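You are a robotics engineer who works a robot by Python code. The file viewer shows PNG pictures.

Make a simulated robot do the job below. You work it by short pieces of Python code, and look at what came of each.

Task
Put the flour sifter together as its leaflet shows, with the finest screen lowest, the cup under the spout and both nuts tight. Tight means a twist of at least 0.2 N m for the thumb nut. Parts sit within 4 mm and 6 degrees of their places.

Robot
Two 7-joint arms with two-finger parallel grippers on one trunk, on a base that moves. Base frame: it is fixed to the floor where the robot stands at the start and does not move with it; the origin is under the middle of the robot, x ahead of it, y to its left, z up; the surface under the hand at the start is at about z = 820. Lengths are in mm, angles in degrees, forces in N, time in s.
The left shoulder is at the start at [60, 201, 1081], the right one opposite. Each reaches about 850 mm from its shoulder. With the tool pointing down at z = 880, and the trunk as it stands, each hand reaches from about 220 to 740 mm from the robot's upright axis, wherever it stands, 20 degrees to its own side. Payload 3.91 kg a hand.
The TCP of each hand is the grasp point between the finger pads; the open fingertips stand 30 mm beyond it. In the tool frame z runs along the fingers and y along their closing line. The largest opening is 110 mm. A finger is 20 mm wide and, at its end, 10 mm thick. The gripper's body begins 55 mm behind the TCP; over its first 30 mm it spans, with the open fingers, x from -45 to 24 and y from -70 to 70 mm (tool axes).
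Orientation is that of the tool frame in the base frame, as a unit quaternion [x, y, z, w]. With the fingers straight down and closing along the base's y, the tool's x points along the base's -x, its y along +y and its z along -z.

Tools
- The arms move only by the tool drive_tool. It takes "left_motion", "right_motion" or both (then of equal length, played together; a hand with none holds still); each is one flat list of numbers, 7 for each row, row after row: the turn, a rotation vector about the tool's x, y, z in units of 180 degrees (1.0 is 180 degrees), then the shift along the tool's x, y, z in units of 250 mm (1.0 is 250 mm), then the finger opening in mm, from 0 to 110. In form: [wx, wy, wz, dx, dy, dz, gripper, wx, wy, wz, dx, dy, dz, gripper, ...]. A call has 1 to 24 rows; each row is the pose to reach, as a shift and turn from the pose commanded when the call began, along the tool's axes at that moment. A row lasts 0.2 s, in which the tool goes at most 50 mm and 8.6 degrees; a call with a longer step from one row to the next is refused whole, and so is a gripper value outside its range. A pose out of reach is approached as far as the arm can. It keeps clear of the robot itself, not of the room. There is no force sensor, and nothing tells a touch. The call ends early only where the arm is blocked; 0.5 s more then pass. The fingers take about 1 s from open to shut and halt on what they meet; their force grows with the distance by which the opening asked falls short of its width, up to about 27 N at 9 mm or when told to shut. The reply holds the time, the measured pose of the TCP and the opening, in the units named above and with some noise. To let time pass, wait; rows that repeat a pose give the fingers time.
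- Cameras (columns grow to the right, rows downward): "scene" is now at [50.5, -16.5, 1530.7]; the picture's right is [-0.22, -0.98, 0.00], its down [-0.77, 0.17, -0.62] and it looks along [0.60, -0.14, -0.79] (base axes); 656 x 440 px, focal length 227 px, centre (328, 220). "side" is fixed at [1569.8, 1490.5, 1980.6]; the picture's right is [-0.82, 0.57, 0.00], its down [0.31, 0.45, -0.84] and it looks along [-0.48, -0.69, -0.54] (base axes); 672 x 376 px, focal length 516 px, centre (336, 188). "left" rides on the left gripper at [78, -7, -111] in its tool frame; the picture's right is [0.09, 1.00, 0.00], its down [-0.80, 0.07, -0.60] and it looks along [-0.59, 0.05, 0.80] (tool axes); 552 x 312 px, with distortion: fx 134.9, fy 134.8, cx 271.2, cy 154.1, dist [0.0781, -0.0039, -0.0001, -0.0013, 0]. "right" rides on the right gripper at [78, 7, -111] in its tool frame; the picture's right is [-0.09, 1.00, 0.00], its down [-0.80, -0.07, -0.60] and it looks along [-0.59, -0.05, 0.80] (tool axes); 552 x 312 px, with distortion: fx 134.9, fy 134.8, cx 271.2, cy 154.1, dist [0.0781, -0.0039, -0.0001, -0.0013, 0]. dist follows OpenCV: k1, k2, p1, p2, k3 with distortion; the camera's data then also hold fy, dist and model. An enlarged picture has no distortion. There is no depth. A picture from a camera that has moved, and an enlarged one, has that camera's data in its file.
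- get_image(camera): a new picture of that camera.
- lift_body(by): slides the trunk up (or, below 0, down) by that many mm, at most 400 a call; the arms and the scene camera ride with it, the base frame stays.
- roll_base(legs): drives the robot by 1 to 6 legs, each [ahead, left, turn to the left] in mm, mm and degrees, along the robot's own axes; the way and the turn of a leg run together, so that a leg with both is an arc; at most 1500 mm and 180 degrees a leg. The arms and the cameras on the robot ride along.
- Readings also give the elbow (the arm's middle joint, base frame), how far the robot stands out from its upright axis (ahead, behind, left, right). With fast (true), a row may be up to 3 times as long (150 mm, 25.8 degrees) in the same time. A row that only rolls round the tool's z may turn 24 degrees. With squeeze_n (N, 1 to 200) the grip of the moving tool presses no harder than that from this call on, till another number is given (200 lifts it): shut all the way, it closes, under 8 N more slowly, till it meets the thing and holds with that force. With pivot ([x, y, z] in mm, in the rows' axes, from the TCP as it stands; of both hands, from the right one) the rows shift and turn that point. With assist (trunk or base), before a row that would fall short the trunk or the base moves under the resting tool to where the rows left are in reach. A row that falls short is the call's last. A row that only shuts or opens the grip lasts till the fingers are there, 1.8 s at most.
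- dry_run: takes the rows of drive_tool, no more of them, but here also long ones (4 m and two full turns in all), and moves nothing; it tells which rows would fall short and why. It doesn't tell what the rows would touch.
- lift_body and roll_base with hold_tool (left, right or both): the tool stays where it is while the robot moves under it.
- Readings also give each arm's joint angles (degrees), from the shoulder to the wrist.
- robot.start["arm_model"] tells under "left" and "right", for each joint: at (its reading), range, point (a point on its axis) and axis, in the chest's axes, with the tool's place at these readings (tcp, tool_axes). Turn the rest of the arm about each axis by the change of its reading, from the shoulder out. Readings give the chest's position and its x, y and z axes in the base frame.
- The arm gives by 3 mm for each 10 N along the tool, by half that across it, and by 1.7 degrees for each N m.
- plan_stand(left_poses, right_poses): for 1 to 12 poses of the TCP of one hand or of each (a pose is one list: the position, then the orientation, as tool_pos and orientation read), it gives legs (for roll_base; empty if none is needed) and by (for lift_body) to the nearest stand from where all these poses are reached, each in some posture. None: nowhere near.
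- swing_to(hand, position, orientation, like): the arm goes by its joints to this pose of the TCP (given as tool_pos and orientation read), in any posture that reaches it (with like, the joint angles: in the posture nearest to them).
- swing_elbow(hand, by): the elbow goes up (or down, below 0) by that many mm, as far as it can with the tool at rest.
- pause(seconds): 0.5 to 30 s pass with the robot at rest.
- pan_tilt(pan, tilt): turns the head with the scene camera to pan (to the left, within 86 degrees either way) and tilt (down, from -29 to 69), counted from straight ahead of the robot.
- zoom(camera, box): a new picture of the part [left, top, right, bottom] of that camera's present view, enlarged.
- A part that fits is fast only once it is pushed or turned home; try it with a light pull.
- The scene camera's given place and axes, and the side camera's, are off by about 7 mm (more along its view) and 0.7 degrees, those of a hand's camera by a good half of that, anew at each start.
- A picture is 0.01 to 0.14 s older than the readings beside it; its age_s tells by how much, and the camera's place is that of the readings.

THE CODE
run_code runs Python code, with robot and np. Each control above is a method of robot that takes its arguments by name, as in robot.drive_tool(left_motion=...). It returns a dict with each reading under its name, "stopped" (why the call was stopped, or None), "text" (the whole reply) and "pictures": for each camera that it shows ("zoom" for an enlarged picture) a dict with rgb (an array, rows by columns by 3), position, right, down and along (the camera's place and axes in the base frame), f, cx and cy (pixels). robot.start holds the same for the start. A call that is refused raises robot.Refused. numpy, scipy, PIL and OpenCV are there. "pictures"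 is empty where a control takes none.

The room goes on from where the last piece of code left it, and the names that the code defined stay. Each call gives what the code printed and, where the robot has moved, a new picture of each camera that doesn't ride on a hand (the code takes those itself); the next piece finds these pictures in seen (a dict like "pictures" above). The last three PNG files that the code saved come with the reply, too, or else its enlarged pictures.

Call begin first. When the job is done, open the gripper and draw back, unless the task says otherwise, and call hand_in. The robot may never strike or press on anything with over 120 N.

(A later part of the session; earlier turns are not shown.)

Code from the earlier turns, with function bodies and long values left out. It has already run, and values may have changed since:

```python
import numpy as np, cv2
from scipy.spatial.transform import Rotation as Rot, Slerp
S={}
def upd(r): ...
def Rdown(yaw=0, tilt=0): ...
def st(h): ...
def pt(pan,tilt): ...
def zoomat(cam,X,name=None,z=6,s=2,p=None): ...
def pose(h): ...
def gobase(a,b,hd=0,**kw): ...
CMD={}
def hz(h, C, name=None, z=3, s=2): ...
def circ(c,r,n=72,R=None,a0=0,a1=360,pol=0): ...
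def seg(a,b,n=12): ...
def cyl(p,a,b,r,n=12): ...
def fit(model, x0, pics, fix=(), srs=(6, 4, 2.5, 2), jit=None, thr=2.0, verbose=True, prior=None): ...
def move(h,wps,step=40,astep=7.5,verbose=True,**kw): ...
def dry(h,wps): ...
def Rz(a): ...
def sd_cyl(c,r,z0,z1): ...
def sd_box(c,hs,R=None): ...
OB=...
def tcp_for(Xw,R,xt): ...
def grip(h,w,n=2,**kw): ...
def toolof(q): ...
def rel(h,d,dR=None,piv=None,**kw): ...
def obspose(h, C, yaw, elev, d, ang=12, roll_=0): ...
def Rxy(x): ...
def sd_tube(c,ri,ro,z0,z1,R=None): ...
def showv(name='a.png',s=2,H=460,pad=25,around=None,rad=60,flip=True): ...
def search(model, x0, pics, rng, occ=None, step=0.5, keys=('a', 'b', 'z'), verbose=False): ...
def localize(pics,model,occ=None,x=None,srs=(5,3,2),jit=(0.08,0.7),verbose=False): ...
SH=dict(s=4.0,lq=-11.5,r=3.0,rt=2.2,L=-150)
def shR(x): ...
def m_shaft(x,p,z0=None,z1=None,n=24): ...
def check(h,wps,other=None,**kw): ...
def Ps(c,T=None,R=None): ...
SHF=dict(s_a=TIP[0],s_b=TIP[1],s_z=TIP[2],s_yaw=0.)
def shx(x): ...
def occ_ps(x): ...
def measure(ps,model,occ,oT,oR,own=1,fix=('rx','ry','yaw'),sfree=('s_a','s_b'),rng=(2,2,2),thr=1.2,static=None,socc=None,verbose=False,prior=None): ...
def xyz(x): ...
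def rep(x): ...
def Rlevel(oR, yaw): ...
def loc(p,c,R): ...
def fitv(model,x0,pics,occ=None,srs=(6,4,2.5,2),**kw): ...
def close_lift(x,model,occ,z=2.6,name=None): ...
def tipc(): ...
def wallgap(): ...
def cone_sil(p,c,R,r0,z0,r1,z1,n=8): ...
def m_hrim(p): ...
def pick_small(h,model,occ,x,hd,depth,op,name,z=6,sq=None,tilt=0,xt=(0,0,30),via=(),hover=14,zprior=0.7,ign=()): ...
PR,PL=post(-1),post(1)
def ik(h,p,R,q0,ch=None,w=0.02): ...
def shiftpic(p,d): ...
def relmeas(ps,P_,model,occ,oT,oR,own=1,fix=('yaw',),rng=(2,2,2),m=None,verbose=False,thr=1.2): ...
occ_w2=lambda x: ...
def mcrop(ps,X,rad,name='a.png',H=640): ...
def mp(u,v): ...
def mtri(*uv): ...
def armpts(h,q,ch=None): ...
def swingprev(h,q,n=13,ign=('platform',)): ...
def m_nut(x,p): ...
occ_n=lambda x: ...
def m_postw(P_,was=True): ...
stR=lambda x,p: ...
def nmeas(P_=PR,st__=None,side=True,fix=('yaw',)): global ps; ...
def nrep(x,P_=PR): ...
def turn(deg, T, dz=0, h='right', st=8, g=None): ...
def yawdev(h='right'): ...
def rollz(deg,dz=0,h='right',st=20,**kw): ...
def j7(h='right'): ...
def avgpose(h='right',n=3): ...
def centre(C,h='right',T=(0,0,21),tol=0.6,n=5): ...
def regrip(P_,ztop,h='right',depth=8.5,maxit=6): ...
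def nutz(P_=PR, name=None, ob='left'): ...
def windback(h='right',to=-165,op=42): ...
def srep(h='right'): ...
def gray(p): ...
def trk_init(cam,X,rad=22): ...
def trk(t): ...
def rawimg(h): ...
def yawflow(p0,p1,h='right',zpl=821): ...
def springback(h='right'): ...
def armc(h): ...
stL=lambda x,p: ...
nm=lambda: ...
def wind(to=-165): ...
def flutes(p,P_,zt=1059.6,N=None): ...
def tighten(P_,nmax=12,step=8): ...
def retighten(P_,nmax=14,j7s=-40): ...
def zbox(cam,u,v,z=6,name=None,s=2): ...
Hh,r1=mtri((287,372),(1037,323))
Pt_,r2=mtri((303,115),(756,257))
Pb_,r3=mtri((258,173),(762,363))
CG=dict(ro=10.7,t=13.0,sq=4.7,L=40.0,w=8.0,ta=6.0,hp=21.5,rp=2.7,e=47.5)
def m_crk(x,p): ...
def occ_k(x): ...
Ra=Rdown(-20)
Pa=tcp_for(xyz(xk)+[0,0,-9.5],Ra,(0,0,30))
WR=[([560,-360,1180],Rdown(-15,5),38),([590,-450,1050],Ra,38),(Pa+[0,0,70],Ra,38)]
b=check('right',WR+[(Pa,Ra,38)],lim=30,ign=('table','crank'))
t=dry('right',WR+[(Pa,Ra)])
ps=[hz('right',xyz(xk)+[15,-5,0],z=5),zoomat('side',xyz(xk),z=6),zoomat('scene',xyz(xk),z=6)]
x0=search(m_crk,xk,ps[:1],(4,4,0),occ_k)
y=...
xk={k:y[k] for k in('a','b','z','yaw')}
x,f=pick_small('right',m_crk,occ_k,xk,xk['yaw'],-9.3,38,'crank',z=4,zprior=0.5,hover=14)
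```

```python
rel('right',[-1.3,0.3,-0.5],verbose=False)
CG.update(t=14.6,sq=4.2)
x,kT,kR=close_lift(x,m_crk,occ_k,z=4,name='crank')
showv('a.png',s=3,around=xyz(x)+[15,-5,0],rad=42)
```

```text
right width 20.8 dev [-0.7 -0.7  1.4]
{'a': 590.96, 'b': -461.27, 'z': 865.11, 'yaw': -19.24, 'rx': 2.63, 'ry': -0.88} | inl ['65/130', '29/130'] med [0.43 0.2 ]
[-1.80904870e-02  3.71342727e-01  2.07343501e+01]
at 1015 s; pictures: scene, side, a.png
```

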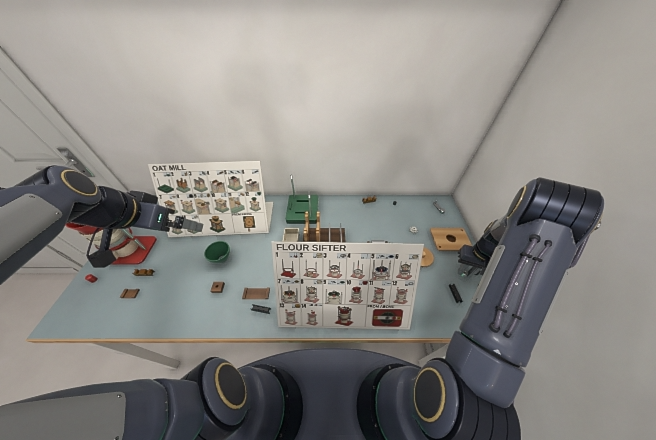

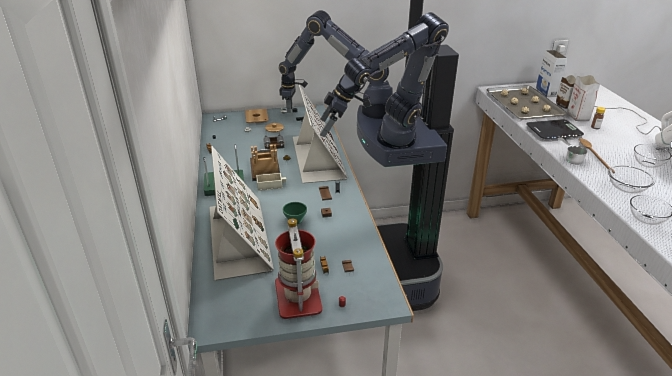

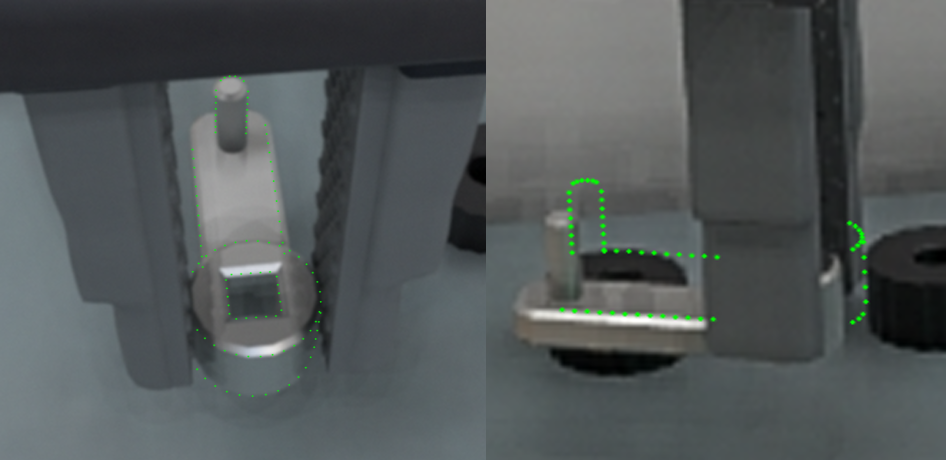

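```python
kR=pose('right')[1].inv()*Rz(-19.5); kT=np.array([0,0.2,20.7])
WR=[([590,-450,1050],Rdown(-20)),([570,-380,1190],Rdown(-15,3)),([540,-200,1210],Rdown(-10,5))]
b=check('right',WR,lim=30,ign=('table',)); t=dry('right',WR); print(t)
if min([v[0] for v in b.values()]+[99])<20 or 'every' not in t: raise SystemExit
for w in WR:
    move('right',[w])
    if armc('right')<42: raise SystemExit
gobase(140,600); gobase(240,612); print(st('left'),st('right'),S['right_width'])
```

```text
clear
every row is in reach
right p=[ 592.8 -449.9 1048.6] z=[ 0.002  0.004 -1.   ] y=[0.342 0.94  0.004] w=20.8 j=[  3.  30. -40.  85.   4.  59. -19.]
arm [('rwall', 83), ('leafS', 178), ('chan', 295)] elbow [ 383. -284. 1418.]
right p=[ 570.3 -381.7 1187.1] z=[ 0.049 -0.016 -0.999] y=[ 0.26   0.965 -0.003] w=20.8 j=[-18.  11. -41.  87. -11.  74.  -6.]
arm [('rwall', 154), ('leafS', 219), ('table', 311)] elbow [ 273. -272. 1466.]
right p=[ 537.4 -200.1 1209.4] z=[ 0.084 -0.012 -0.996] y=[0.174 0.985 0.003] w=20.8 j=[-38.   2. -26. 103. -21.  76.  27.]
arm [('leafS', 206), ('rwall', 250), ('table', 311)] elbow [ 223. -283. 1466.]
base [135.5 592.7   0.8] None [428.0, 287.0, 445.0, 380.0]
base [2.368e+02 6.153e+02 2.000e-01] None [428.0, 287.0, 446.0, 379.0]
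left p=[ 630.3  982.7 1200.5] z=[ 0.493 -0.087 -0.866] y=[0.174 0.985 0.   ] w=109.9 j=[ 32. -10.   8. 109.   2.  48. -40.] right p=[ 618.9  387.2 1209. ] z=[ 0.086 -0.011 -0.996] y=[0.166 0.986 0.003] w=20.8 j=[-38.   2. -26. 103. -21.  76.  27.] 20.8
at 1024 s; pictures: scene, side
```

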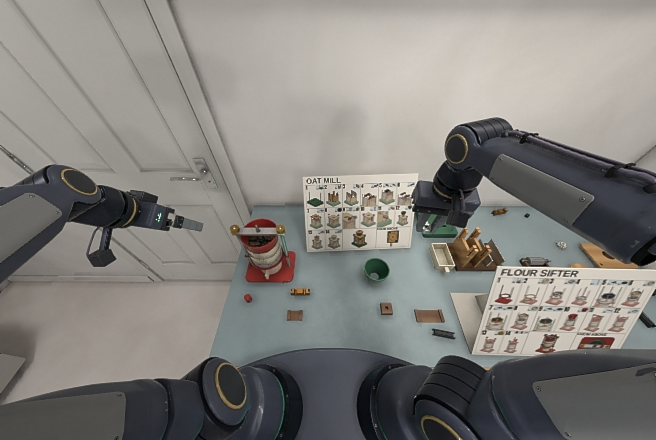

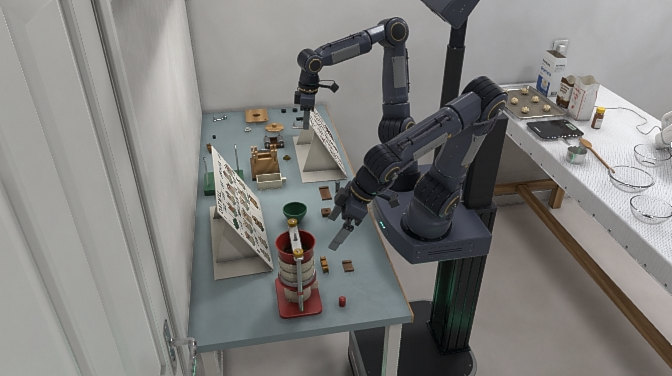

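```python
pt(15,52)
Po,Ro=obspose('left',[720,830,1064],-48,0,300,ang=5); print(Po)
WL=[(Po+[10,40,40],Rdown(-35,60),110),(Po,Ro,110)]
b=check('left',WL,lim=20); t=dry('left',WL); print(t)
if b or 'every' not in t: raise SystemExit
for w in WL:
    move('left',[w])
    if armc('left')<60: raise SystemExit
upd(robot.pause(seconds=0.5))
c=np.array([720.5,830.5,1058]); ps=[hz('left',c,z=6),zoomat('side',c,z=6),zoomat('scene',c,z=6)]
mcrop(ps,c,24,H=460); print(SH)
```

```text
[ 603.00254494  970.40017364 1132.02889901]
clear
every row is in reach
left p=[ 612.8 1011.4 1171.7] z=[ 0.71  -0.498 -0.499] y=[0.577 0.817 0.006] w=109.9 j=[  30.    0.  -24.  111.   55.   67. -121.]
arm [('nutL', 264), ('postL', 267), ('bar', 267)] elbow [ 298.  931. 1464.]
left p=[ 602.1  970.2 1131.4] z=[ 0.663 -0.744 -0.084] y=[0.746 0.666 0.002] w=109.9 j=[  39.   20.  -24.  115.   70.   94. -152.]
arm [('bar', 218), ('nutL', 219), ('postL', 224)] elbow [ 384.  988. 1420.]
{'s': 3.57, 'lq': -12, 'r': 2.95, 'rt': 2.03, 'L': -150}
at 1029 s; pictures: scene, side, a.png
```

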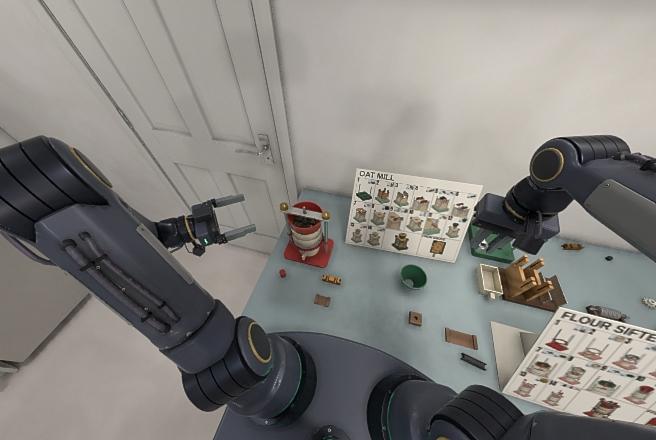

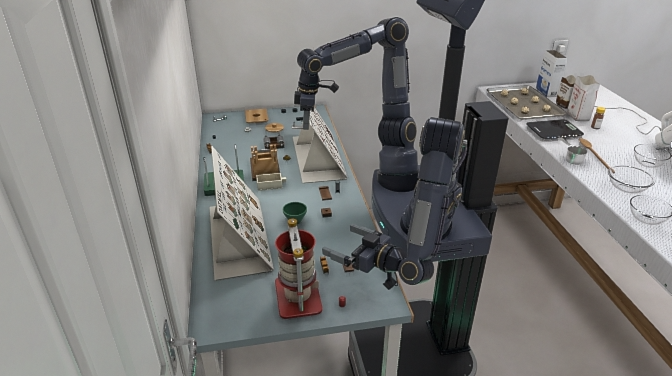

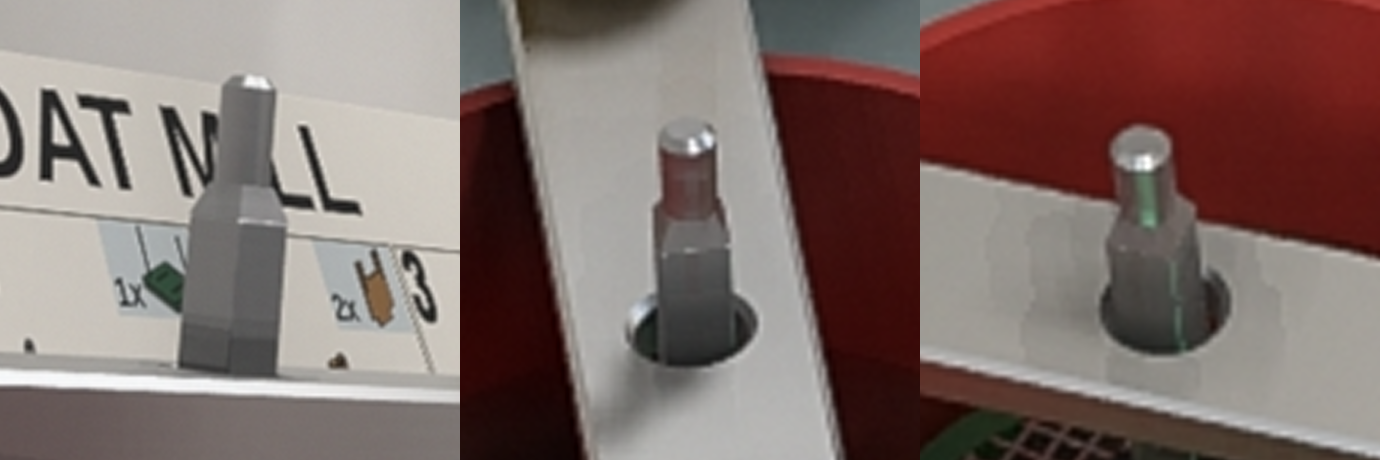

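```python
NL=dict(a=PL[0],b=PL[1]-0.1,z=1059.7); NR=dict(a=PR[0],b=PR[1]+0.1,z=1059.7)
stN=lambda x,p:m_nut(NL,p)+m_nut(NR,p)+m_shaft(shx(x),p,z0=-25,n=10)+m_hrim(p)
soN=lambda x:occ_ps(x)+[OB['bar']]+occ_n(NL)+occ_n(NR)
Rk=Rlevel(kR,-90.8)
WR=[([660,600,1200],Rdown(-40,0)),([715,790,1160],Rk),(Ps(tipc()+[0,0,14.6+25],kT,Rk),Rk),(Ps(tipc()+[0,0,14.6+8],kT,Rk),Rk)]
ld=kR.apply(np.array([[i,j,-14.6] for i in range(-11,49,4) for j in(-8,0,8)],float))+kT
b=check('right',WR,lim=12,extra=ld); t=dry('right',WR); print(t)
if min([v[0] for v in b.values()]+[99])<6 or 'every' not in t: raise SystemExit
move('right',WR); armc('right'); upd(robot.pause(seconds=0.5))
def kmeas(fix=(),zc=8,verbose=False):
    global ps
    c=tipc()+[0,-12,zc]; ps=[hz('left',c,z=3.6),hz('right',c+[0,0,4],z=2.8),zoomat('side',c,z=6)]
    return measure(ps,m_crk,occ_k,kT,kR,fix=fix,rng=(1.6,1.6,1.6),static=stN,socc=soN,verbose=verbose)
x=kmeas(verbose=True); rep(x); showv('a.png',s=3,around=tipc()+[0,-15,8],rad=48)
```

```text
{('load', 'shaft'): (8.0, [720.0, 830.0, 1115.0])}
every row is in reach
right p=[ 722.6  828.5 1112.9] z=[ 0.005 -0.003 -1.   ] y=[ 1.    -0.024  0.005] w=20.8 j=[-53.  72. -23.  36.   7.  88. 133.]
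arm [('shaft', 125), ('postR', 143), ('postL', 145)] elbow [ 489.  620. 1334.]
{'a': 722.04, 'b': 828.69, 'z': 1091.82, 'rx': -0.17, 'ry': 0.71, 'yaw': -90.6, 's_a': 720.25, 's_b': 831.03} | inl ['199/260', '136/428', '230/428'] med [0.19 0.46 0.28]
part-tip [ 1.79 -2.34 19.82] kin-fit [-0.14  0.81  0.97] tip [ 720.25  831.03 1072.  ] rot [ -0.17   0.71 -90.6 ]
at 1033 s; pictures: scene, side, a.png
```

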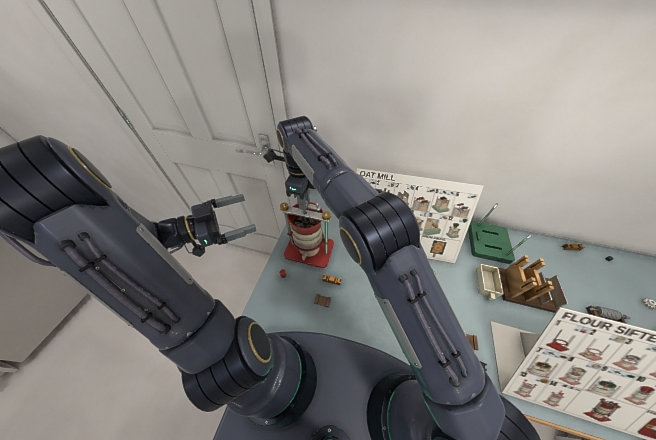

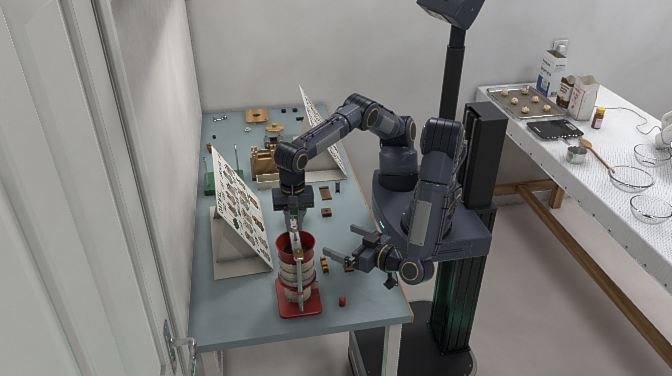

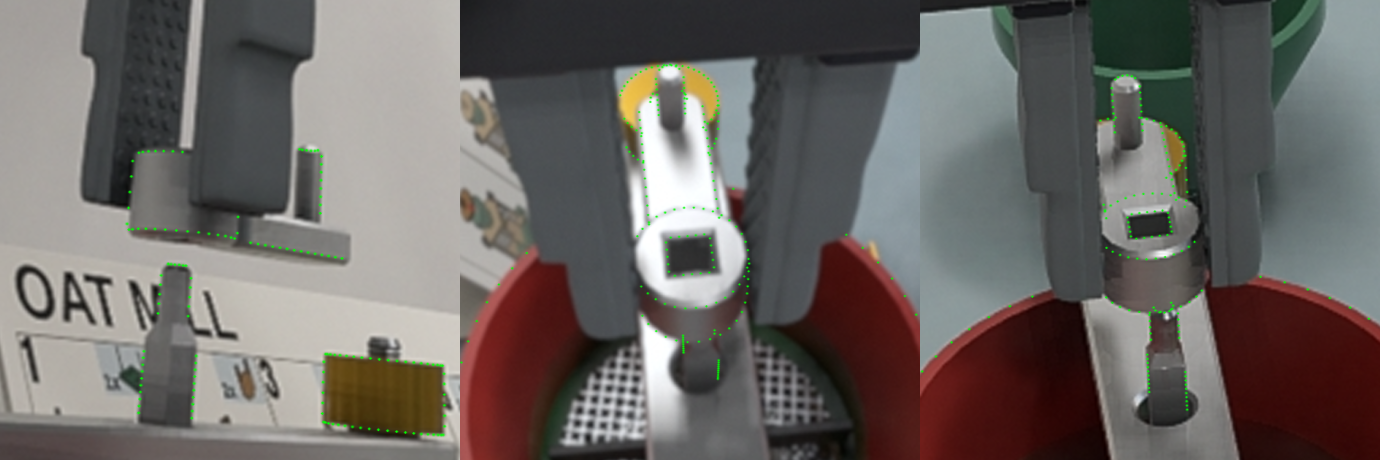

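```python
for i in range(7):
    e=xyz(x)-xyz(shx(x))
    if np.abs(e[:2]).max()<0.8 and i>0: break
    rel('right',[-e[0]*.8,-e[1]*.8,17.5-e[2]],verbose=False); x=kmeas(zc=5); rep(x)
e=xyz(x)-xyz(shx(x))
if np.abs(e[:2]).max()<1.0:
    rel('right',[-e[0]*.8,-e[1]*.8,8-e[2]],verbose=False); x=kmeas(zc=0); rep(x); srep()
showv('a.png',s=3,around=tipc()+[0,-15,0],rad=48)
```

```text
part-tip [-0.22 -2.06 18.8 ] kin-fit [-0.12  0.72  1.02] tip [ 720.22  831.03 1072.  ] rot [ -0.14   0.67 -90.56]
part-tip [-0.48 -0.43 17.64] kin-fit [-0.24  0.78  0.84] tip [ 720.18  831.09 1072.  ] rot [ -0.15   0.61 -90.61]
part-tip [-0.11 -0.02  7.33] kin-fit [-0.2   1.46  1.94] tip [ 720.07  830.88 1072.  ] rot [ -0.11  -0.11 -90.66]
[ 720.1  832.5 1102.4] dev [ 0.7 -1.8  0.4] [-0.03 -0.16 -0.08] j7 133.5 w 20.8
at 1035 s; pictures: scene, side, a.png
```

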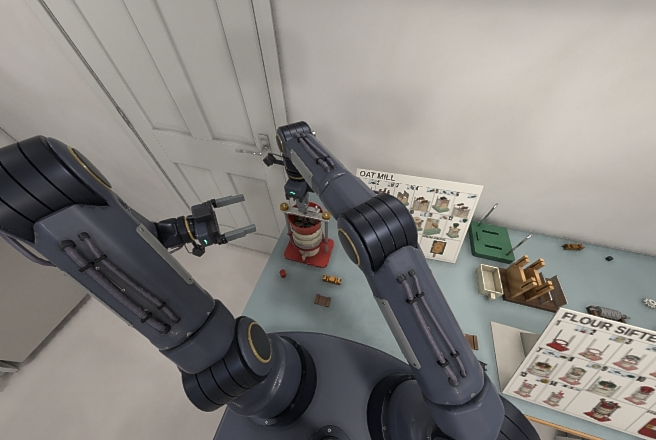

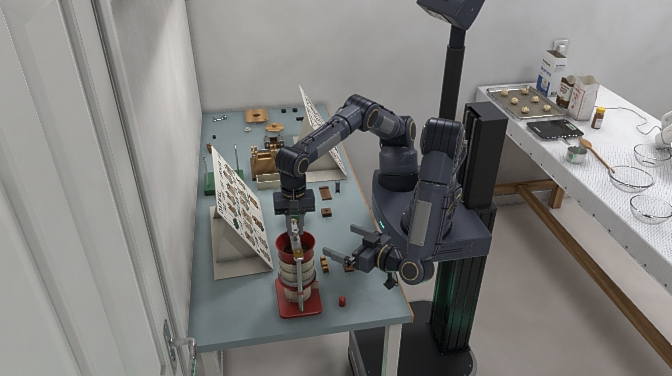

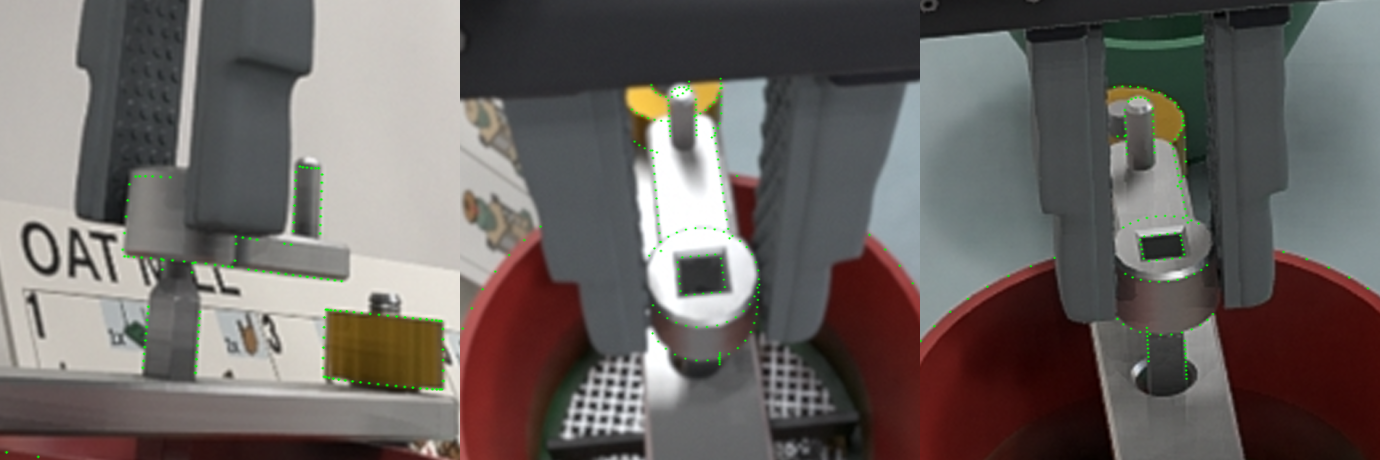

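```python
kT=kT-pose('right')[1].inv().apply([-0.15,0.78,0.95])
for i in range(6):
    e=xyz(x)-xyz(shx(x)); z0=pose('right')[0][2]
    dz=max(-5,-12.6-e[2]-0.8)
    if dz>-1: break
    rel('right',[-e[0]*.5,-e[1]*.5,dz],verbose=False); x=kmeas(zc=-8); rep(x); srep()
    if pose('right')[0][2]-CMD['right'][0][2]>2.2: break
showv('a.png',s=3,around=tipc()+[0,-15,-12],rad=48)
```

```text
part-tip [1.34 1.97 4.07] kin-fit [0.72 0.63 2.18] tip [ 720.38  830.78 1072.  ] rot [ -0.19   0.21 -90.19]
[ 720.7  833.2 1096.5] dev [ 1.1 -1.  -0.5] [-0.03 -0.16 -0.08] j7 133.5 w 20.8
part-tip [ 3.92 -0.07 -2.81] kin-fit [-0.81  0.73 -0.36] tip [ 719.72  830.73 1072.  ] rot [ -0.11  -2.13 -91.17]
[ 720.2  832.3 1092.4] dev [ 1.4 -1.   0.4] [ 0.03 -0.26 -0.08] j7 133.4 w 20.8
part-tip [-1.32  1.28 -6.79] kin-fit [-0.44  0.77  0.78] tip [ 720.93  829.1  1072.  ] rot [ -0.58  -0.72 -90.85]
[ 719.8  832.5 1086.7] dev [ 2.9 -0.8 -0.3] [-0.19 -0.13 -0.08] j7 133.5 w 20.8
part-tip [ -0.14  -0.55 -12.04] kin-fit [-0.28  0.95  0.82] tip [ 719.66  830.81 1072.  ] rot [ -0.31  -1.37 -90.64]
[ 719.8  831.4 1081.4] dev [ 2.3 -1.3 -0.6] [-0.13 -0.23 -0.08] j7 133.5 w 20.8
part-tip [ -0.15   0.42 -11.02] kin-fit [0.88 1.07 1.65] tip [ 719.66  830.79 1072.  ] rot [ -0.15  -1.19 -90.57]
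[ 719.7  831.2 1081.4] dev [ 2.1 -1.8  0.7] [-0.25 -0.03 -0.08] j7 133.4 w 20.8
part-tip [ -0.1    0.44 -11.07] kin-fit [0.85 1.1  1.55] tip [ 719.64  830.78 1072.  ] rot [ -0.18  -0.81 -90.6 ]
[ 719.7  831.2 1081.4] dev [ 2.  -1.6  3.1] [-0.25 -0.03 -0.08] j7 133.4 w 20.8
at 1039 s; pictures: scene, side, a.png
```

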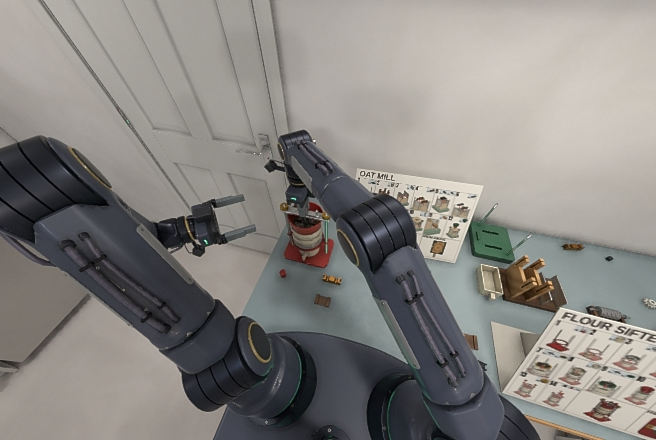

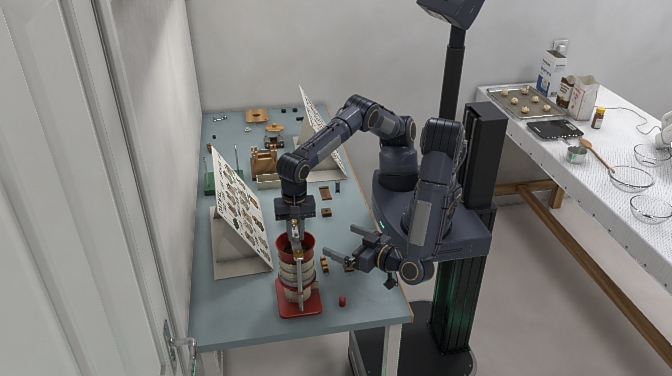

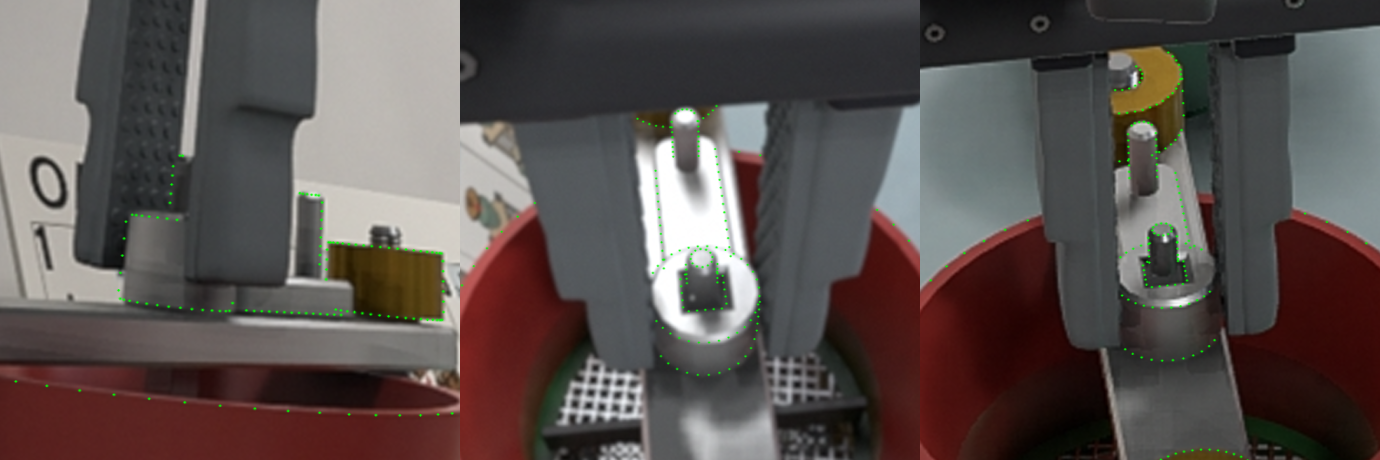

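```python
rel('right',[1.2,-0.8,2.0],verbose=False); grip('right',40,3); rel('right',[0,0,55]); upd(robot.pause(seconds=0.5))
c=np.array([720,815,1056.]); ps=[hz('left',c,z=3.6),hz('right',c,z=3.5),zoomat('side',c,z=6)]
pl=localize(ps,stN,lambda x:soN(x)+occ_k(xk0),None,srs=(6,3,2)) if (xk0:=dict(a=720,b=830.7,z=1060,yaw=-90.6,rx=0,ry=0)) else None
XK=fitv(lambda x,p:stN(x,p)+m_crk(x,p),dict(xk0,s_a=720,s_b=830.7),pl,lambda x:soN(x)+occ_k(x),jit=(0.05,0.4),srs=(4,3,2,1.5),thr=1.2)
showv('a.png',s=3,around=c,rad=52)
c=np.array([590,886,835.]); ps2=[zoomat('side',c,z=6),zoomat('scene',c,z=6)]; mcrop(ps2,c,30,'b.png',H=500)
```

```text
right width 39.9 dev [ 1.5 -0.6 -1.4]
right p=[ 722.5  829.5 1134.9] z=[ 0.004 -0.001 -1.   ] y=[ 1.    -0.024  0.004] w=39.9 j=[-53.  72. -23.  32.   7.  92. 134.]
{'a': 719.46, 'b': 830.26, 'z': 1060.08, 'yaw': -90.4, 'rx': -0.31, 'ry': -1.35, 's_a': 719.84, 's_b': 830.81} | inl ['178/260', '181/428', '319/428'] med [0.23 0.35 0.3 ]
at 1042 s; pictures: scene, side, a.png, b.png
```

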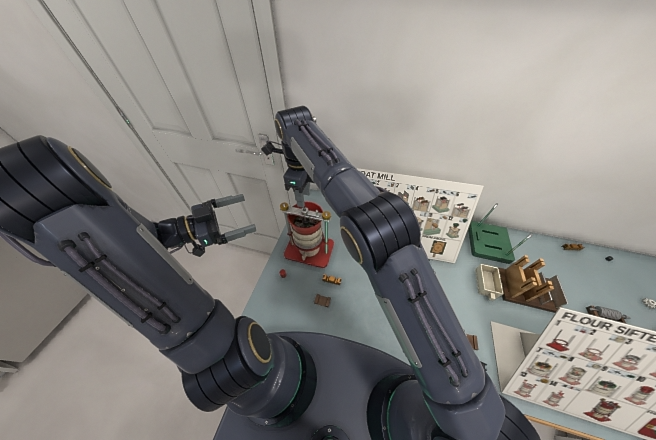

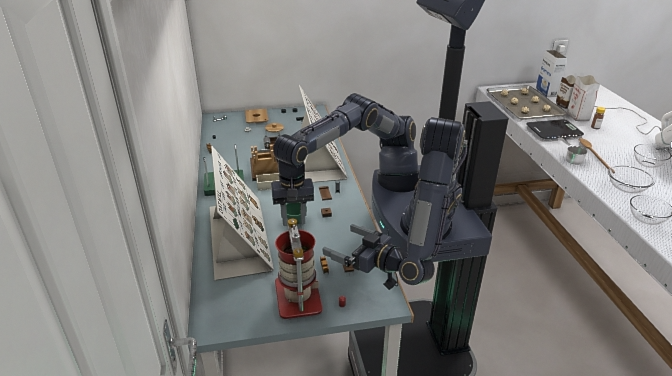

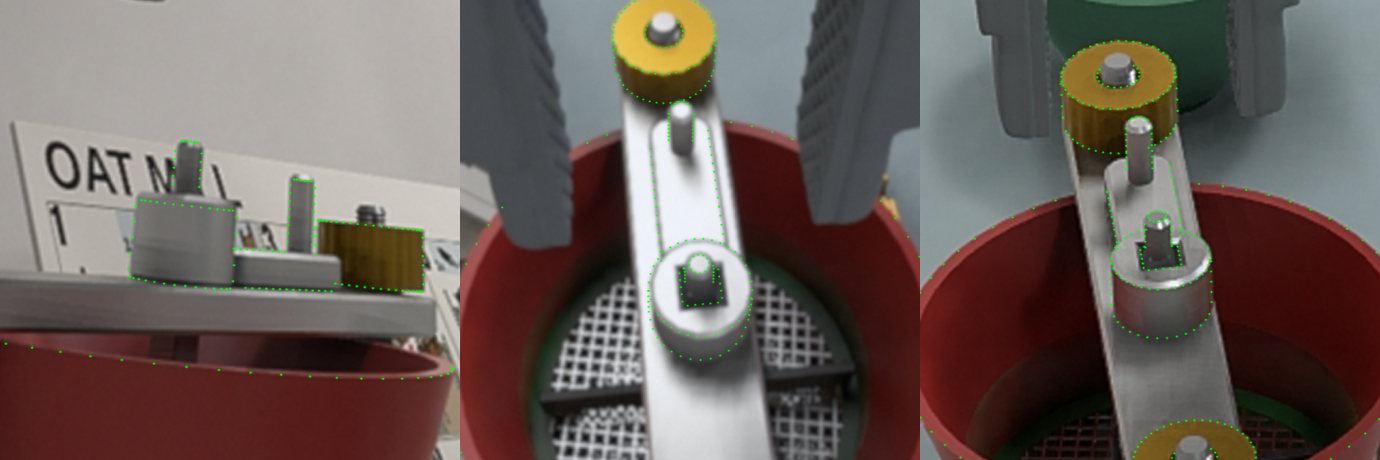

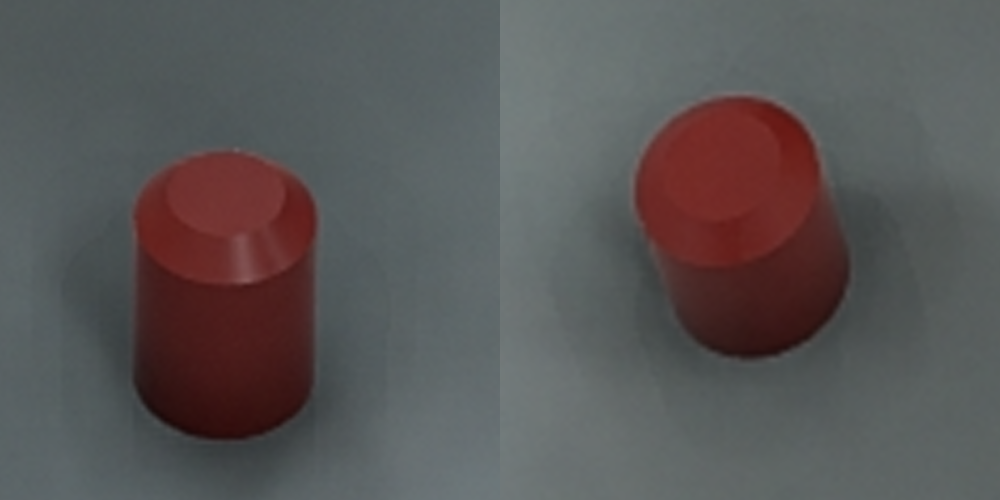

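```python
KG=dict(ro=11.0,rt=7.0,ch=4.0,t=28.0)
def m_cap_(G):
    def m(x,p):
        g=dict(G); g.update(x); R=Rxy(x); c=xyz(x); f,el=loc(p,c,R); D=lambda z:c+R.apply([0,0,z])
        L=cyl(p,D(-g['ch']-.7),D(-g['t']+1),g['ro'],10)+[circ(D(-g['t']),g['ro'],18,R,a0=f-78,a1=f+78)]
        if el>50: L+=[circ(D(-g['ch']),g['ro'],18,R,a0=f+100,a1=f+260),circ(c,g['rt'],18,R)]
        elif el>12: L+=[circ(c,g['rt'],18,R),circ(D(-g['ch']),g['ro'],14,R,a0=f-80,a1=f+80)]
        else: L+=[circ(c,g['rt'],10,R,a0=f-70,a1=f+70)]+cone_sil(p,c,R,g['rt']+.3,-.3,g['ro']-.3,-g['ch']+.3,4)
        return L
    return m
m_knb=m_cap_(KG); occ_kn=lambda x:[sd_tube(xyz(x),0,KG['ro']-.7,-KG['t']+.6,-KG['ch']-.5,Rxy(x))]
A,r_=mtri((225,193),(722,163)); print(A,r_)
y=fitv(m_knb,dict(a=A[0],b=A[1],z=A[2],**KG),ps2,occ_kn,srs=(5,3,2),thr=1.0); showv('b.png',s=4,around=xyz(y)-[0,0,12],rad=26)
KG.update({k:y[k] for k in KG}); xb=dict(a=y['a'],b=y['b'],z=y['z'])
OB['crankS']=sd_box([720,812,1053],[11.5,30,8]); OB['pin']=sd_cyl((719.3,790.2),3.2,1050,1068)
WL=[([600,1030,1170],Rdown(-35,60),110),([600,1120,1200],Rdown(-20,40),110)]
b=check('left',WL,lim=20); t=dry('left',WL); print(t)
if b or 'every' not in t: raise SystemExit
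move('left',WL); armc('left')
Ra=Rdown(-10); Pa=tcp_for(xyz(xb)+[0,0,-15],Ra,(0,0,30))
WR=[([640,850,1150],Rdown(-40),40),([580,886,1120],Ra,40),([580,886,980],Ra,40),(Pa+[0,0,60],Ra,40)]
print(check('right',WR+[(Pa,Ra,40)],lim=45,ign=('table','knob')),dry('right',WR+[(Pa,Ra)]))
q,e=ik('right',Pa,Ra,[-50,70,-10,60,0,50,80]); P=armpts('right',q); d={k:round(float(f(P).min()-52)) for k,f in OB.items() if k!='platform'}; print(np.round(q),sorted(d.items(),key=lambda t:t[1])[:3])
```

```text
[594.00216699 889.13260475 848.42322335] [0.18, 0.18]
{'a': 593.85, 'b': 889.13, 'z': 848.34, 'ro': 10.78, 'rt': 6.98, 'ch': 4.16, 't': 30.11} | inl ['61/70', '63/74'] med [0.14 0.18]
clear
every row is in reach
left p=[ 598.4 1119.3 1199.3] z=[ 0.608 -0.218 -0.763] y=[0.34  0.94  0.002] w=109.9 j=[ 30.  -0. -25.  94.  31.  63. -90.]
arm [('table', 284), ('funnel', 332), ('nutL', 341)] elbow [ 294.  931. 1462.]
{('finger', 'shaft'): (35.1, [713.0, 833.0, 1136.0]), ('body', 'funnel'): (33.7, [594.0, 889.0, 923.0]), ('wrist', 'funnel'): (34.2, [594.0, 889.0, 863.0]), ('body', 'sring'): (34.6, [594.0, 889.0, 863.0])}
{('finger', 'shaft'): (35.1, [713.0, 833.0, 1136.0]), ('body', 'funnel'): (33.7, [594.0, 889.0, 923.0]), ('wrist', 'funnel'): (34.2, [594.0, 889.0, 863.0]), ('body', 'sring'): (34.6, [594.0, 889.0, 863.0])} every row is in reach
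[-58.  87.  -6.  58.  -6.  52.  71.] [('funnel', 30), ('bar', 61), ('nutL', 62)]
at 1045 s; pictures: scene, side, b.png
```

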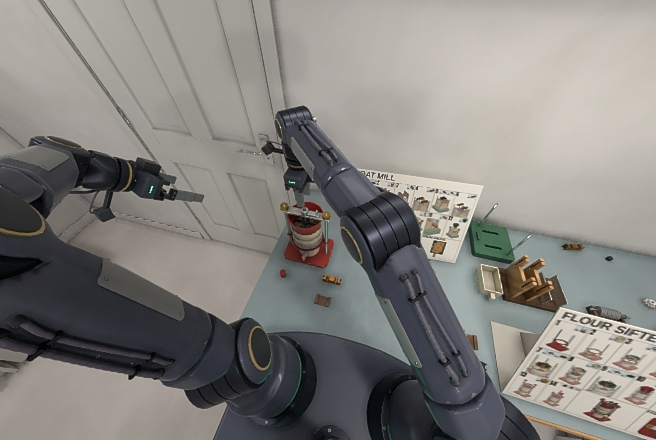

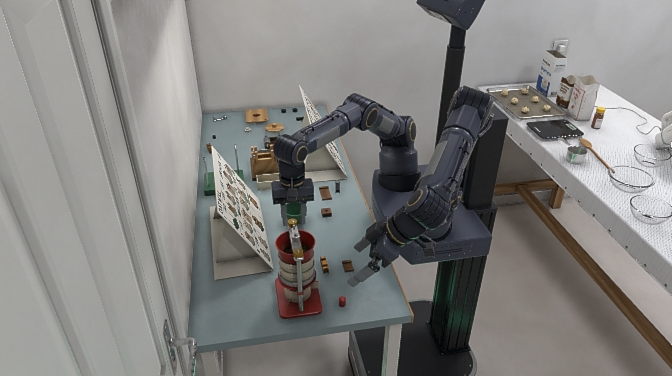

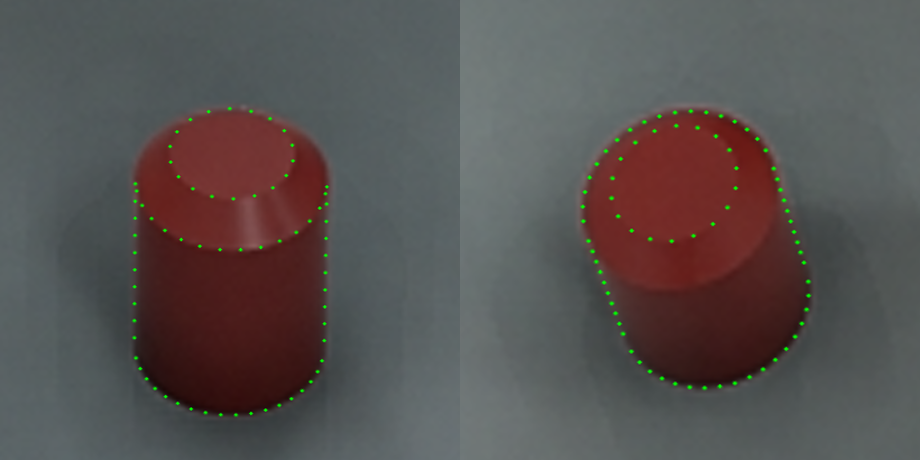

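```python
xb['z']=849.3
for w in WR:
    move('right',[w])
    if armc('right')<25: raise SystemExit
x,f=pick_small('right',m_knb,occ_kn,xb,-10,-17,40,'knob',z=4,zprior=0.6,hover=10); armc('right')
showv('a.png',s=3,around=xyz(x)-[0,0,10],rad=34)
```

```text
right p=[ 641.1  849.  1148.9] z=[-0.003 -0.008 -1.   ] y=[ 0.64   0.768 -0.008] w=39.9 j=[-60.  63. -14.  48.   0.  86.  92.]
arm [('shaft', 175), ('crankS', 183), ('pin', 186)] elbow [ 449.  605. 1378.]
right p=[ 580.8  884.4 1119.7] z=[-0.002 -0.004 -1.   ] y=[ 0.174  0.985 -0.004] w=39.9 j=[-64.  64.  -9.  54.  -2.  80.  70.]
arm [('shaft', 181), ('nutL', 182), ('postL', 183)] elbow [ 426.  616. 1383.]
OFF by [-1.1 -5.7  4.5] []
right p=[578.9 880.3 984.5] z=[-0.003 -0.004 -1.   ] y=[ 0.176  0.984 -0.005] w=39.9 j=[-63.  72.  -9.  66.  -2.  60.  70.]
arm [('funnel', 73), ('nutL', 93), ('crankS', 96)] elbow [ 439.  643. 1345.]
right p=[593.3 883.8 924.1] z=[-0.003 -0.004 -1.   ] y=[ 0.176  0.984 -0.005] w=39.9 j=[-60.  79.  -9.  62.  -2.  56.  69.]
arm [('funnel', 33), ('bar', 64), ('nutL', 65)] elbow [ 461.  659. 1306.]
clear
right p=[595.1 888.9 887.5] z=[-0.004 -0.002 -1.   ] y=[ 0.176  0.984 -0.003] w=39.9 j=[-60.  84.  -9.  60.  -2.  54.  70.]
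arm clear funnel 44 elbow [ 463.  669. 1281.]
{'a': 594.65, 'b': 889.82, 'z': 849.48} | inl ['61/74'] med [0.12]
20 [-0.    1.22 -6.19] {'a': 594.7, 'b': 889.8, 'z': 849.5}
0 [ -0.02   0.25 -19.82] {'a': 595.4, 'b': 890.1, 'z': 849.8}
0 [-0.33 -1.45  0.18] {'a': 593.2, 'b': 889.4, 'z': 848.9}
0 [-0.4   1.32  0.6 ] {'a': 593.8, 'b': 890.0, 'z': 849.1}
0 [-0.19  0.62 -0.93] {'a': 594.4, 'b': 890.1, 'z': 850.2}
arm [('funnel', 31), ('bar', 62), ('nutL', 64)] elbow [ 468.  680. 1263.]
at 1053 s; pictures: scene, side, a.png
```

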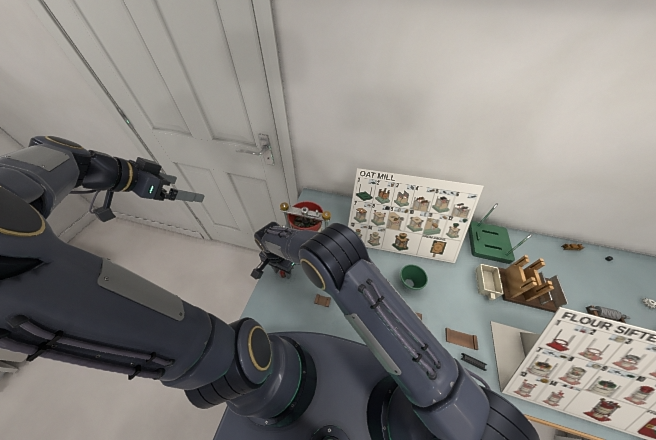

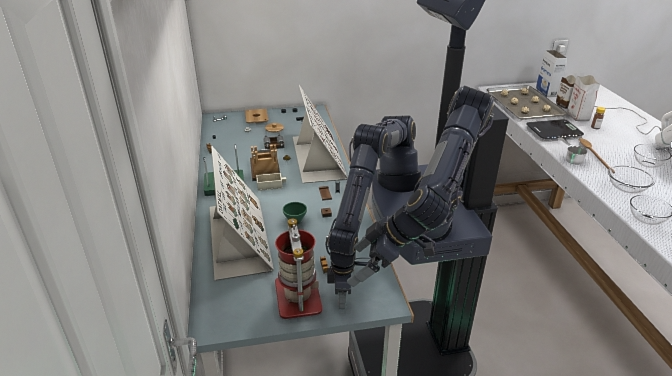

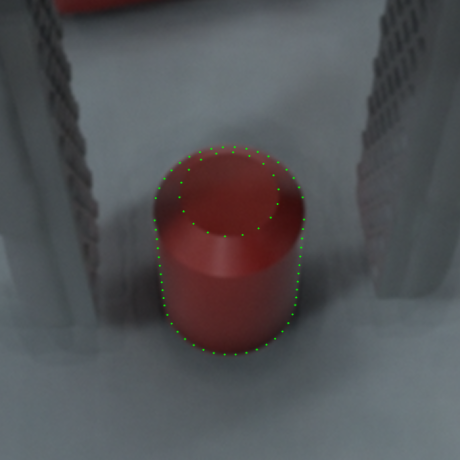

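```python
x,bT,bR=close_lift(x,m_knb,occ_kn,z=4,name='knob'); bR=pose('right')[1].inv()
if S['right_width']<17: raise SystemExit
PIN=xyz(XK)+shR(XK).apply([CG['L'],0,-CG['t']+CG['hp']]); print('pin tip',PIN)
Rb=Rlevel(bR,-80)
WR=[([578,886,980],Ra),([578,886,1150],Ra),([660,820,1160],Rdown(-60)),(Ps(PIN+[0,0,30+30],bT,Rb),Rb),(Ps(PIN+[0,0,30+9],bT,Rb),Rb)]
ld=bR.apply(np.array([[11*np.cos(t),11*np.sin(t),-30] for t in np.linspace(0,6.28,16)]))+bT
b=check('right',WR,lim=12,extra=ld); t=dry('right',WR); print(t)
if min([v[0] for v in b.values()]+[99])<6 or 'every' not in t: raise SystemExit
for w in WR:
    move('right',[w])
    if armc('right')<25: raise SystemExit
Po,Ro=obspose('left',PIN+[0,0,-2],-42,0,300,ang=5); print(Po)
WL=[(Po+[10,70,40],Rdown(-33,60),110),(Po,Ro,110)]
b=check('left',WL,lim=20); t=dry('left',WL); print(t)
if b or 'every' not in t: raise SystemExit
for w in WL:
    move('left',[w])
    if armc('left')<60: raise SystemExit
upd(robot.pause(seconds=0.5))
XK0={k:XK[k] for k in('a','b','z','yaw')}; SHF.update(s_a=XK['s_a'],s_b=XK['s_b'])
stK=lambda x,p:m_nut(NL,p)+m_nut(NR,p)+m_shaft(shx(x),p,z0=-25,n=6)[2:]+m_hrim(p)+m_crk(XK0,p)
soK=lambda x:soN(x)+occ_k(XK0)
PIN=xyz(XK0)+shR(XK0).apply([CG['L'],0,-CG['t']+CG['hp']])
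def bmeas(fix=('yaw',),zc=8,verbose=False):
    global ps
    c=PIN+[0,5,zc]; ps=[hz('left',c,z=3.6),hz('right',c+[0,0,4],z=2.8),zoomat('side',c,z=6)]
    return measure(ps,m_knb,occ_kn,bT,bR,fix=fix,rng=(1.6,1.6,1.6),static=stK,socc=soK,verbose=verbose)
def brep(x,P_=None,t=30.1): print('bottom-tip',np.round(xyz(x)+Rxy(x).apply([0,0,-t])-(PIN if P_ is None else P_),2),'rot',np.round([x['rx'],x['ry']],1),'kin-fit',np.round(x['kin']-xyz(x),1),'dev',np.round(pose('right')[0]-CMD['right'][0],1),'w',S['right_width'])
x=bmeas(verbose=True); brep(x); showv('a.png',s=3,around=PIN+[0,5,10],rad=44)
```

```text
right width 20.8 dev [ 1.2 -0.5 -1.1]
{'a': 593.41, 'b': 889.96, 'z': 878.23, 'rx': 0.26, 'ry': 0.1} | inl ['56/74', '23/70'] med [0.17 0.13]
[-0.20380658  0.14211907 15.10654013]
pin tip [ 719.00201238  790.35190407 1067.75364966]
{('load', 'pin'): (11.5, [719.0, 791.0, 1122.0])}
every row is in reach
right p=[579.1 885.5 979.8] z=[-0.002 -0.004 -1.   ] y=[ 0.18   0.984 -0.004] w=20.8 j=[-63.  73.  -9.  64.  -2.  61.  70.]
arm [('funnel', 71), ('nutL', 91), ('postL', 95)] elbow [ 444.  649. 1339.]
right p=[ 577.7  887.3 1150.5] z=[-0.003 -0.004 -1.   ] y=[ 0.176  0.984 -0.005] w=20.8 j=[-65.  63.  -9.  50.  -2.  85.  70.]
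arm [('shaft', 208), ('postL', 209), ('nutL', 209)] elbow [ 422.  614. 1383.]
right p=[ 659.9  818.7 1160.4] z=[-0.005 -0.003 -1.   ] y=[ 0.869  0.495 -0.006] w=20.8 j=[-60.  60. -20.  51.   4.  86. 106.]
arm [('shaft', 180), ('pin', 185), ('crankS', 189)] elbow [ 443.  590. 1394.]
right p=[ 718.3  789.4 1142.8] z=[-0.009 -0.006 -1.   ] y=[ 1.    -0.014 -0.009] w=20.8 j=[-54.  65. -26.  45.   8.  87. 129.]
arm [('shaft', 156), ('pin', 157), ('postR', 162)] elbow [ 474.  594. 1367.]
right p=[ 720.3  786.9 1120.5] z=[-0.007 -0.007 -1.   ] y=[ 1.    -0.011 -0.007] w=20.8 j=[-54.  65. -26.  48.   8.  84. 128.]
arm [('shaft', 136), ('pin', 136), ('postR', 142)] elbow [ 480.  595. 1365.]
[ 587.96966723  917.75338669 1133.78254867]
clear
every row is in reach
left p=[ 596.   988.  1174.9] z=[ 0.724 -0.472 -0.502] y=[0.547 0.837 0.001] w=109.9 j=[  26.   -6.  -26.  118.   54.   62. -119.]
arm [('nutL', 262), ('postL', 266), ('bar', 266)] elbow [ 264.  914. 1468.]
left p=[ 587.4  915.9 1133.4] z=[ 0.74  -0.668 -0.082] y=[0.67  0.742 0.002] w=109.9 j=[  31.   13.  -30.  130.   76.   86. -159.]
arm [('nutL', 206), ('funnel', 207), ('bar', 207)] elbow [ 357.  966. 1440.]
{'a': 718.66, 'b': 788.42, 'z': 1106.65, 'rx': -1.66, 'ry': -0.01, 'yaw': np.float64(-80.12), 's_a': 719.79, 's_b': 830.38} | inl ['188/296', '145/482', '273/478'] med [0.35 0.48 0.29]
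bottom-tip [-0.51 -2.76  9.02] rot [-1.7 -0. ] kin-fit [-0.1 -1.  -1.4] dev [ 0.1 -2.7 -0.6] w 20.8
at 1065 s; pictures: scene, side, a.png
```

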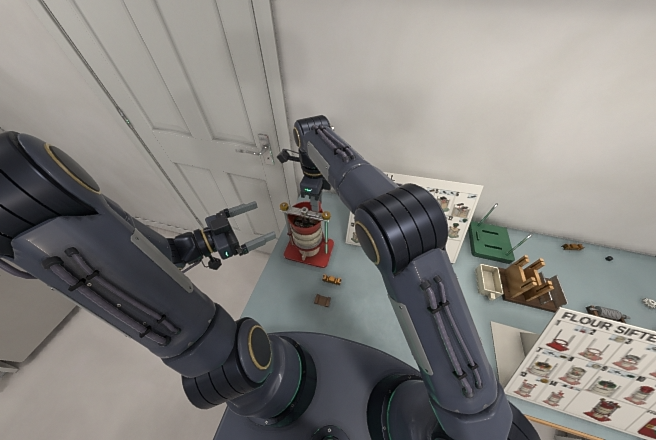

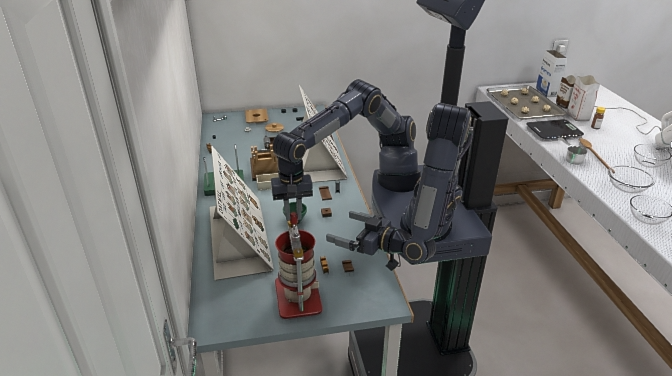

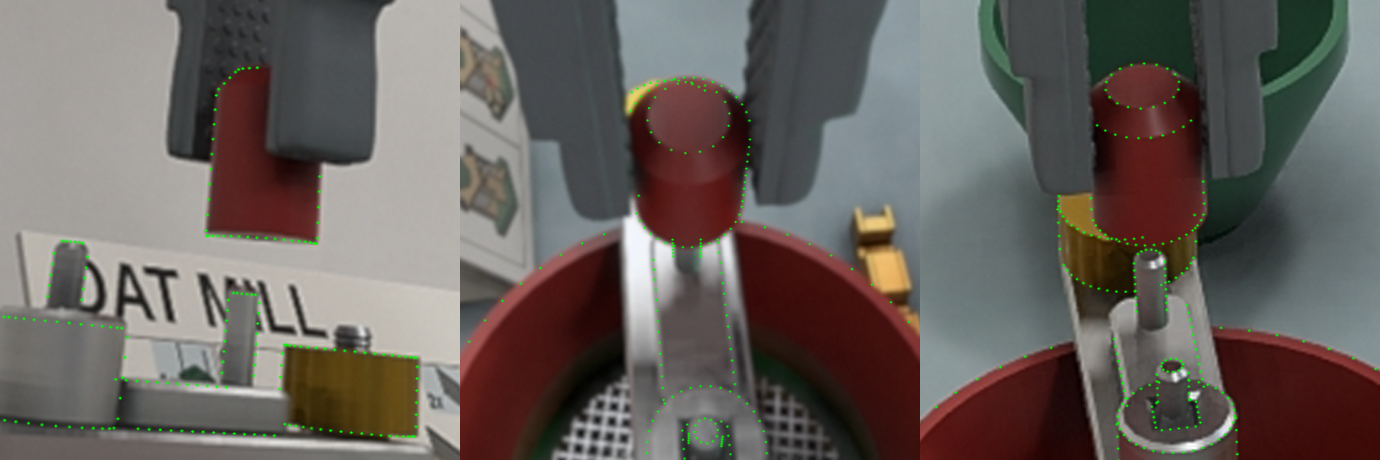

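```python
def bot(x,t): return xyz(x)+Rxy(x).apply([0,0,-t])
def servo_bot(x,tgt,meas,t,tol=0.5,maxit=8,P_=None,gain=0.8):
    for i in range(maxit):
        e=np.array(tgt)-bot(x,t); tl=np.hypot(x['rx'],x['ry'])
        if np.abs(e[:2]).max()<tol and abs(e[2])<1.2 and tl<1.2: break
        dR=Rot.from_rotvec(-0.8*Rxy(x).as_rotvec()) if tl>0.8 else None
        rel('right',e*[gain,gain,1],dR,bot(x,t) if dR is not None else None,verbose=False); x=meas(); brep(x,P_,t)
    return x
tp,tR=toolof(fit.pics[1]); bT=tR.inv().apply(xyz(x)-tp); bR=tR.inv()*shR(x); print(bT)
x=servo_bot(x,PIN+[0,0,2.5],lambda:bmeas(zc=5),30.1)
showv('a.png',s=3,around=PIN+[0,3,8],rad=36)
```

```text
[ 0.80267637  0.29326507 13.79095483]
bottom-tip [0.65 0.33 3.39] rot [0.7 0.6] kin-fit [0.5 1.7 2.4] dev [ 2.4 -2.4 -0.5] w 20.8
bottom-tip [ 1.06 -0.11  2.67] rot [ 0.1 -0.6] kin-fit [0.4 1.8 2.6] dev [ 3.  -2.2 -0.1] w 20.8
bottom-tip [-0.63 -0.05  2.79] rot [-0.4 -0.6] kin-fit [ 0.3 -0.3 -0.2] dev [ 1.7 -1.4  0.6] w 20.8
bottom-tip [-1.03  0.91  1.77] rot [-0.   0.4] kin-fit [ 0.2 -0.2 -0.3] dev [ 0.9 -1.6 -1.2] w 20.8
bottom-tip [-0.33 -0.71  3.21] rot [-0.4 -0.5] kin-fit [0.  0.1 0.2] dev [ 0.4 -2.5 -0.4] w 20.8
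bottom-tip [0.12 0.35 2.4 ] rot [-0.4 -0.8] kin-fit [ 0.1 -0.3 -0.3] dev [ 1.2 -2.  -0.4] w 20.8
at 1068 s; pictures: scene, side, a.png
```

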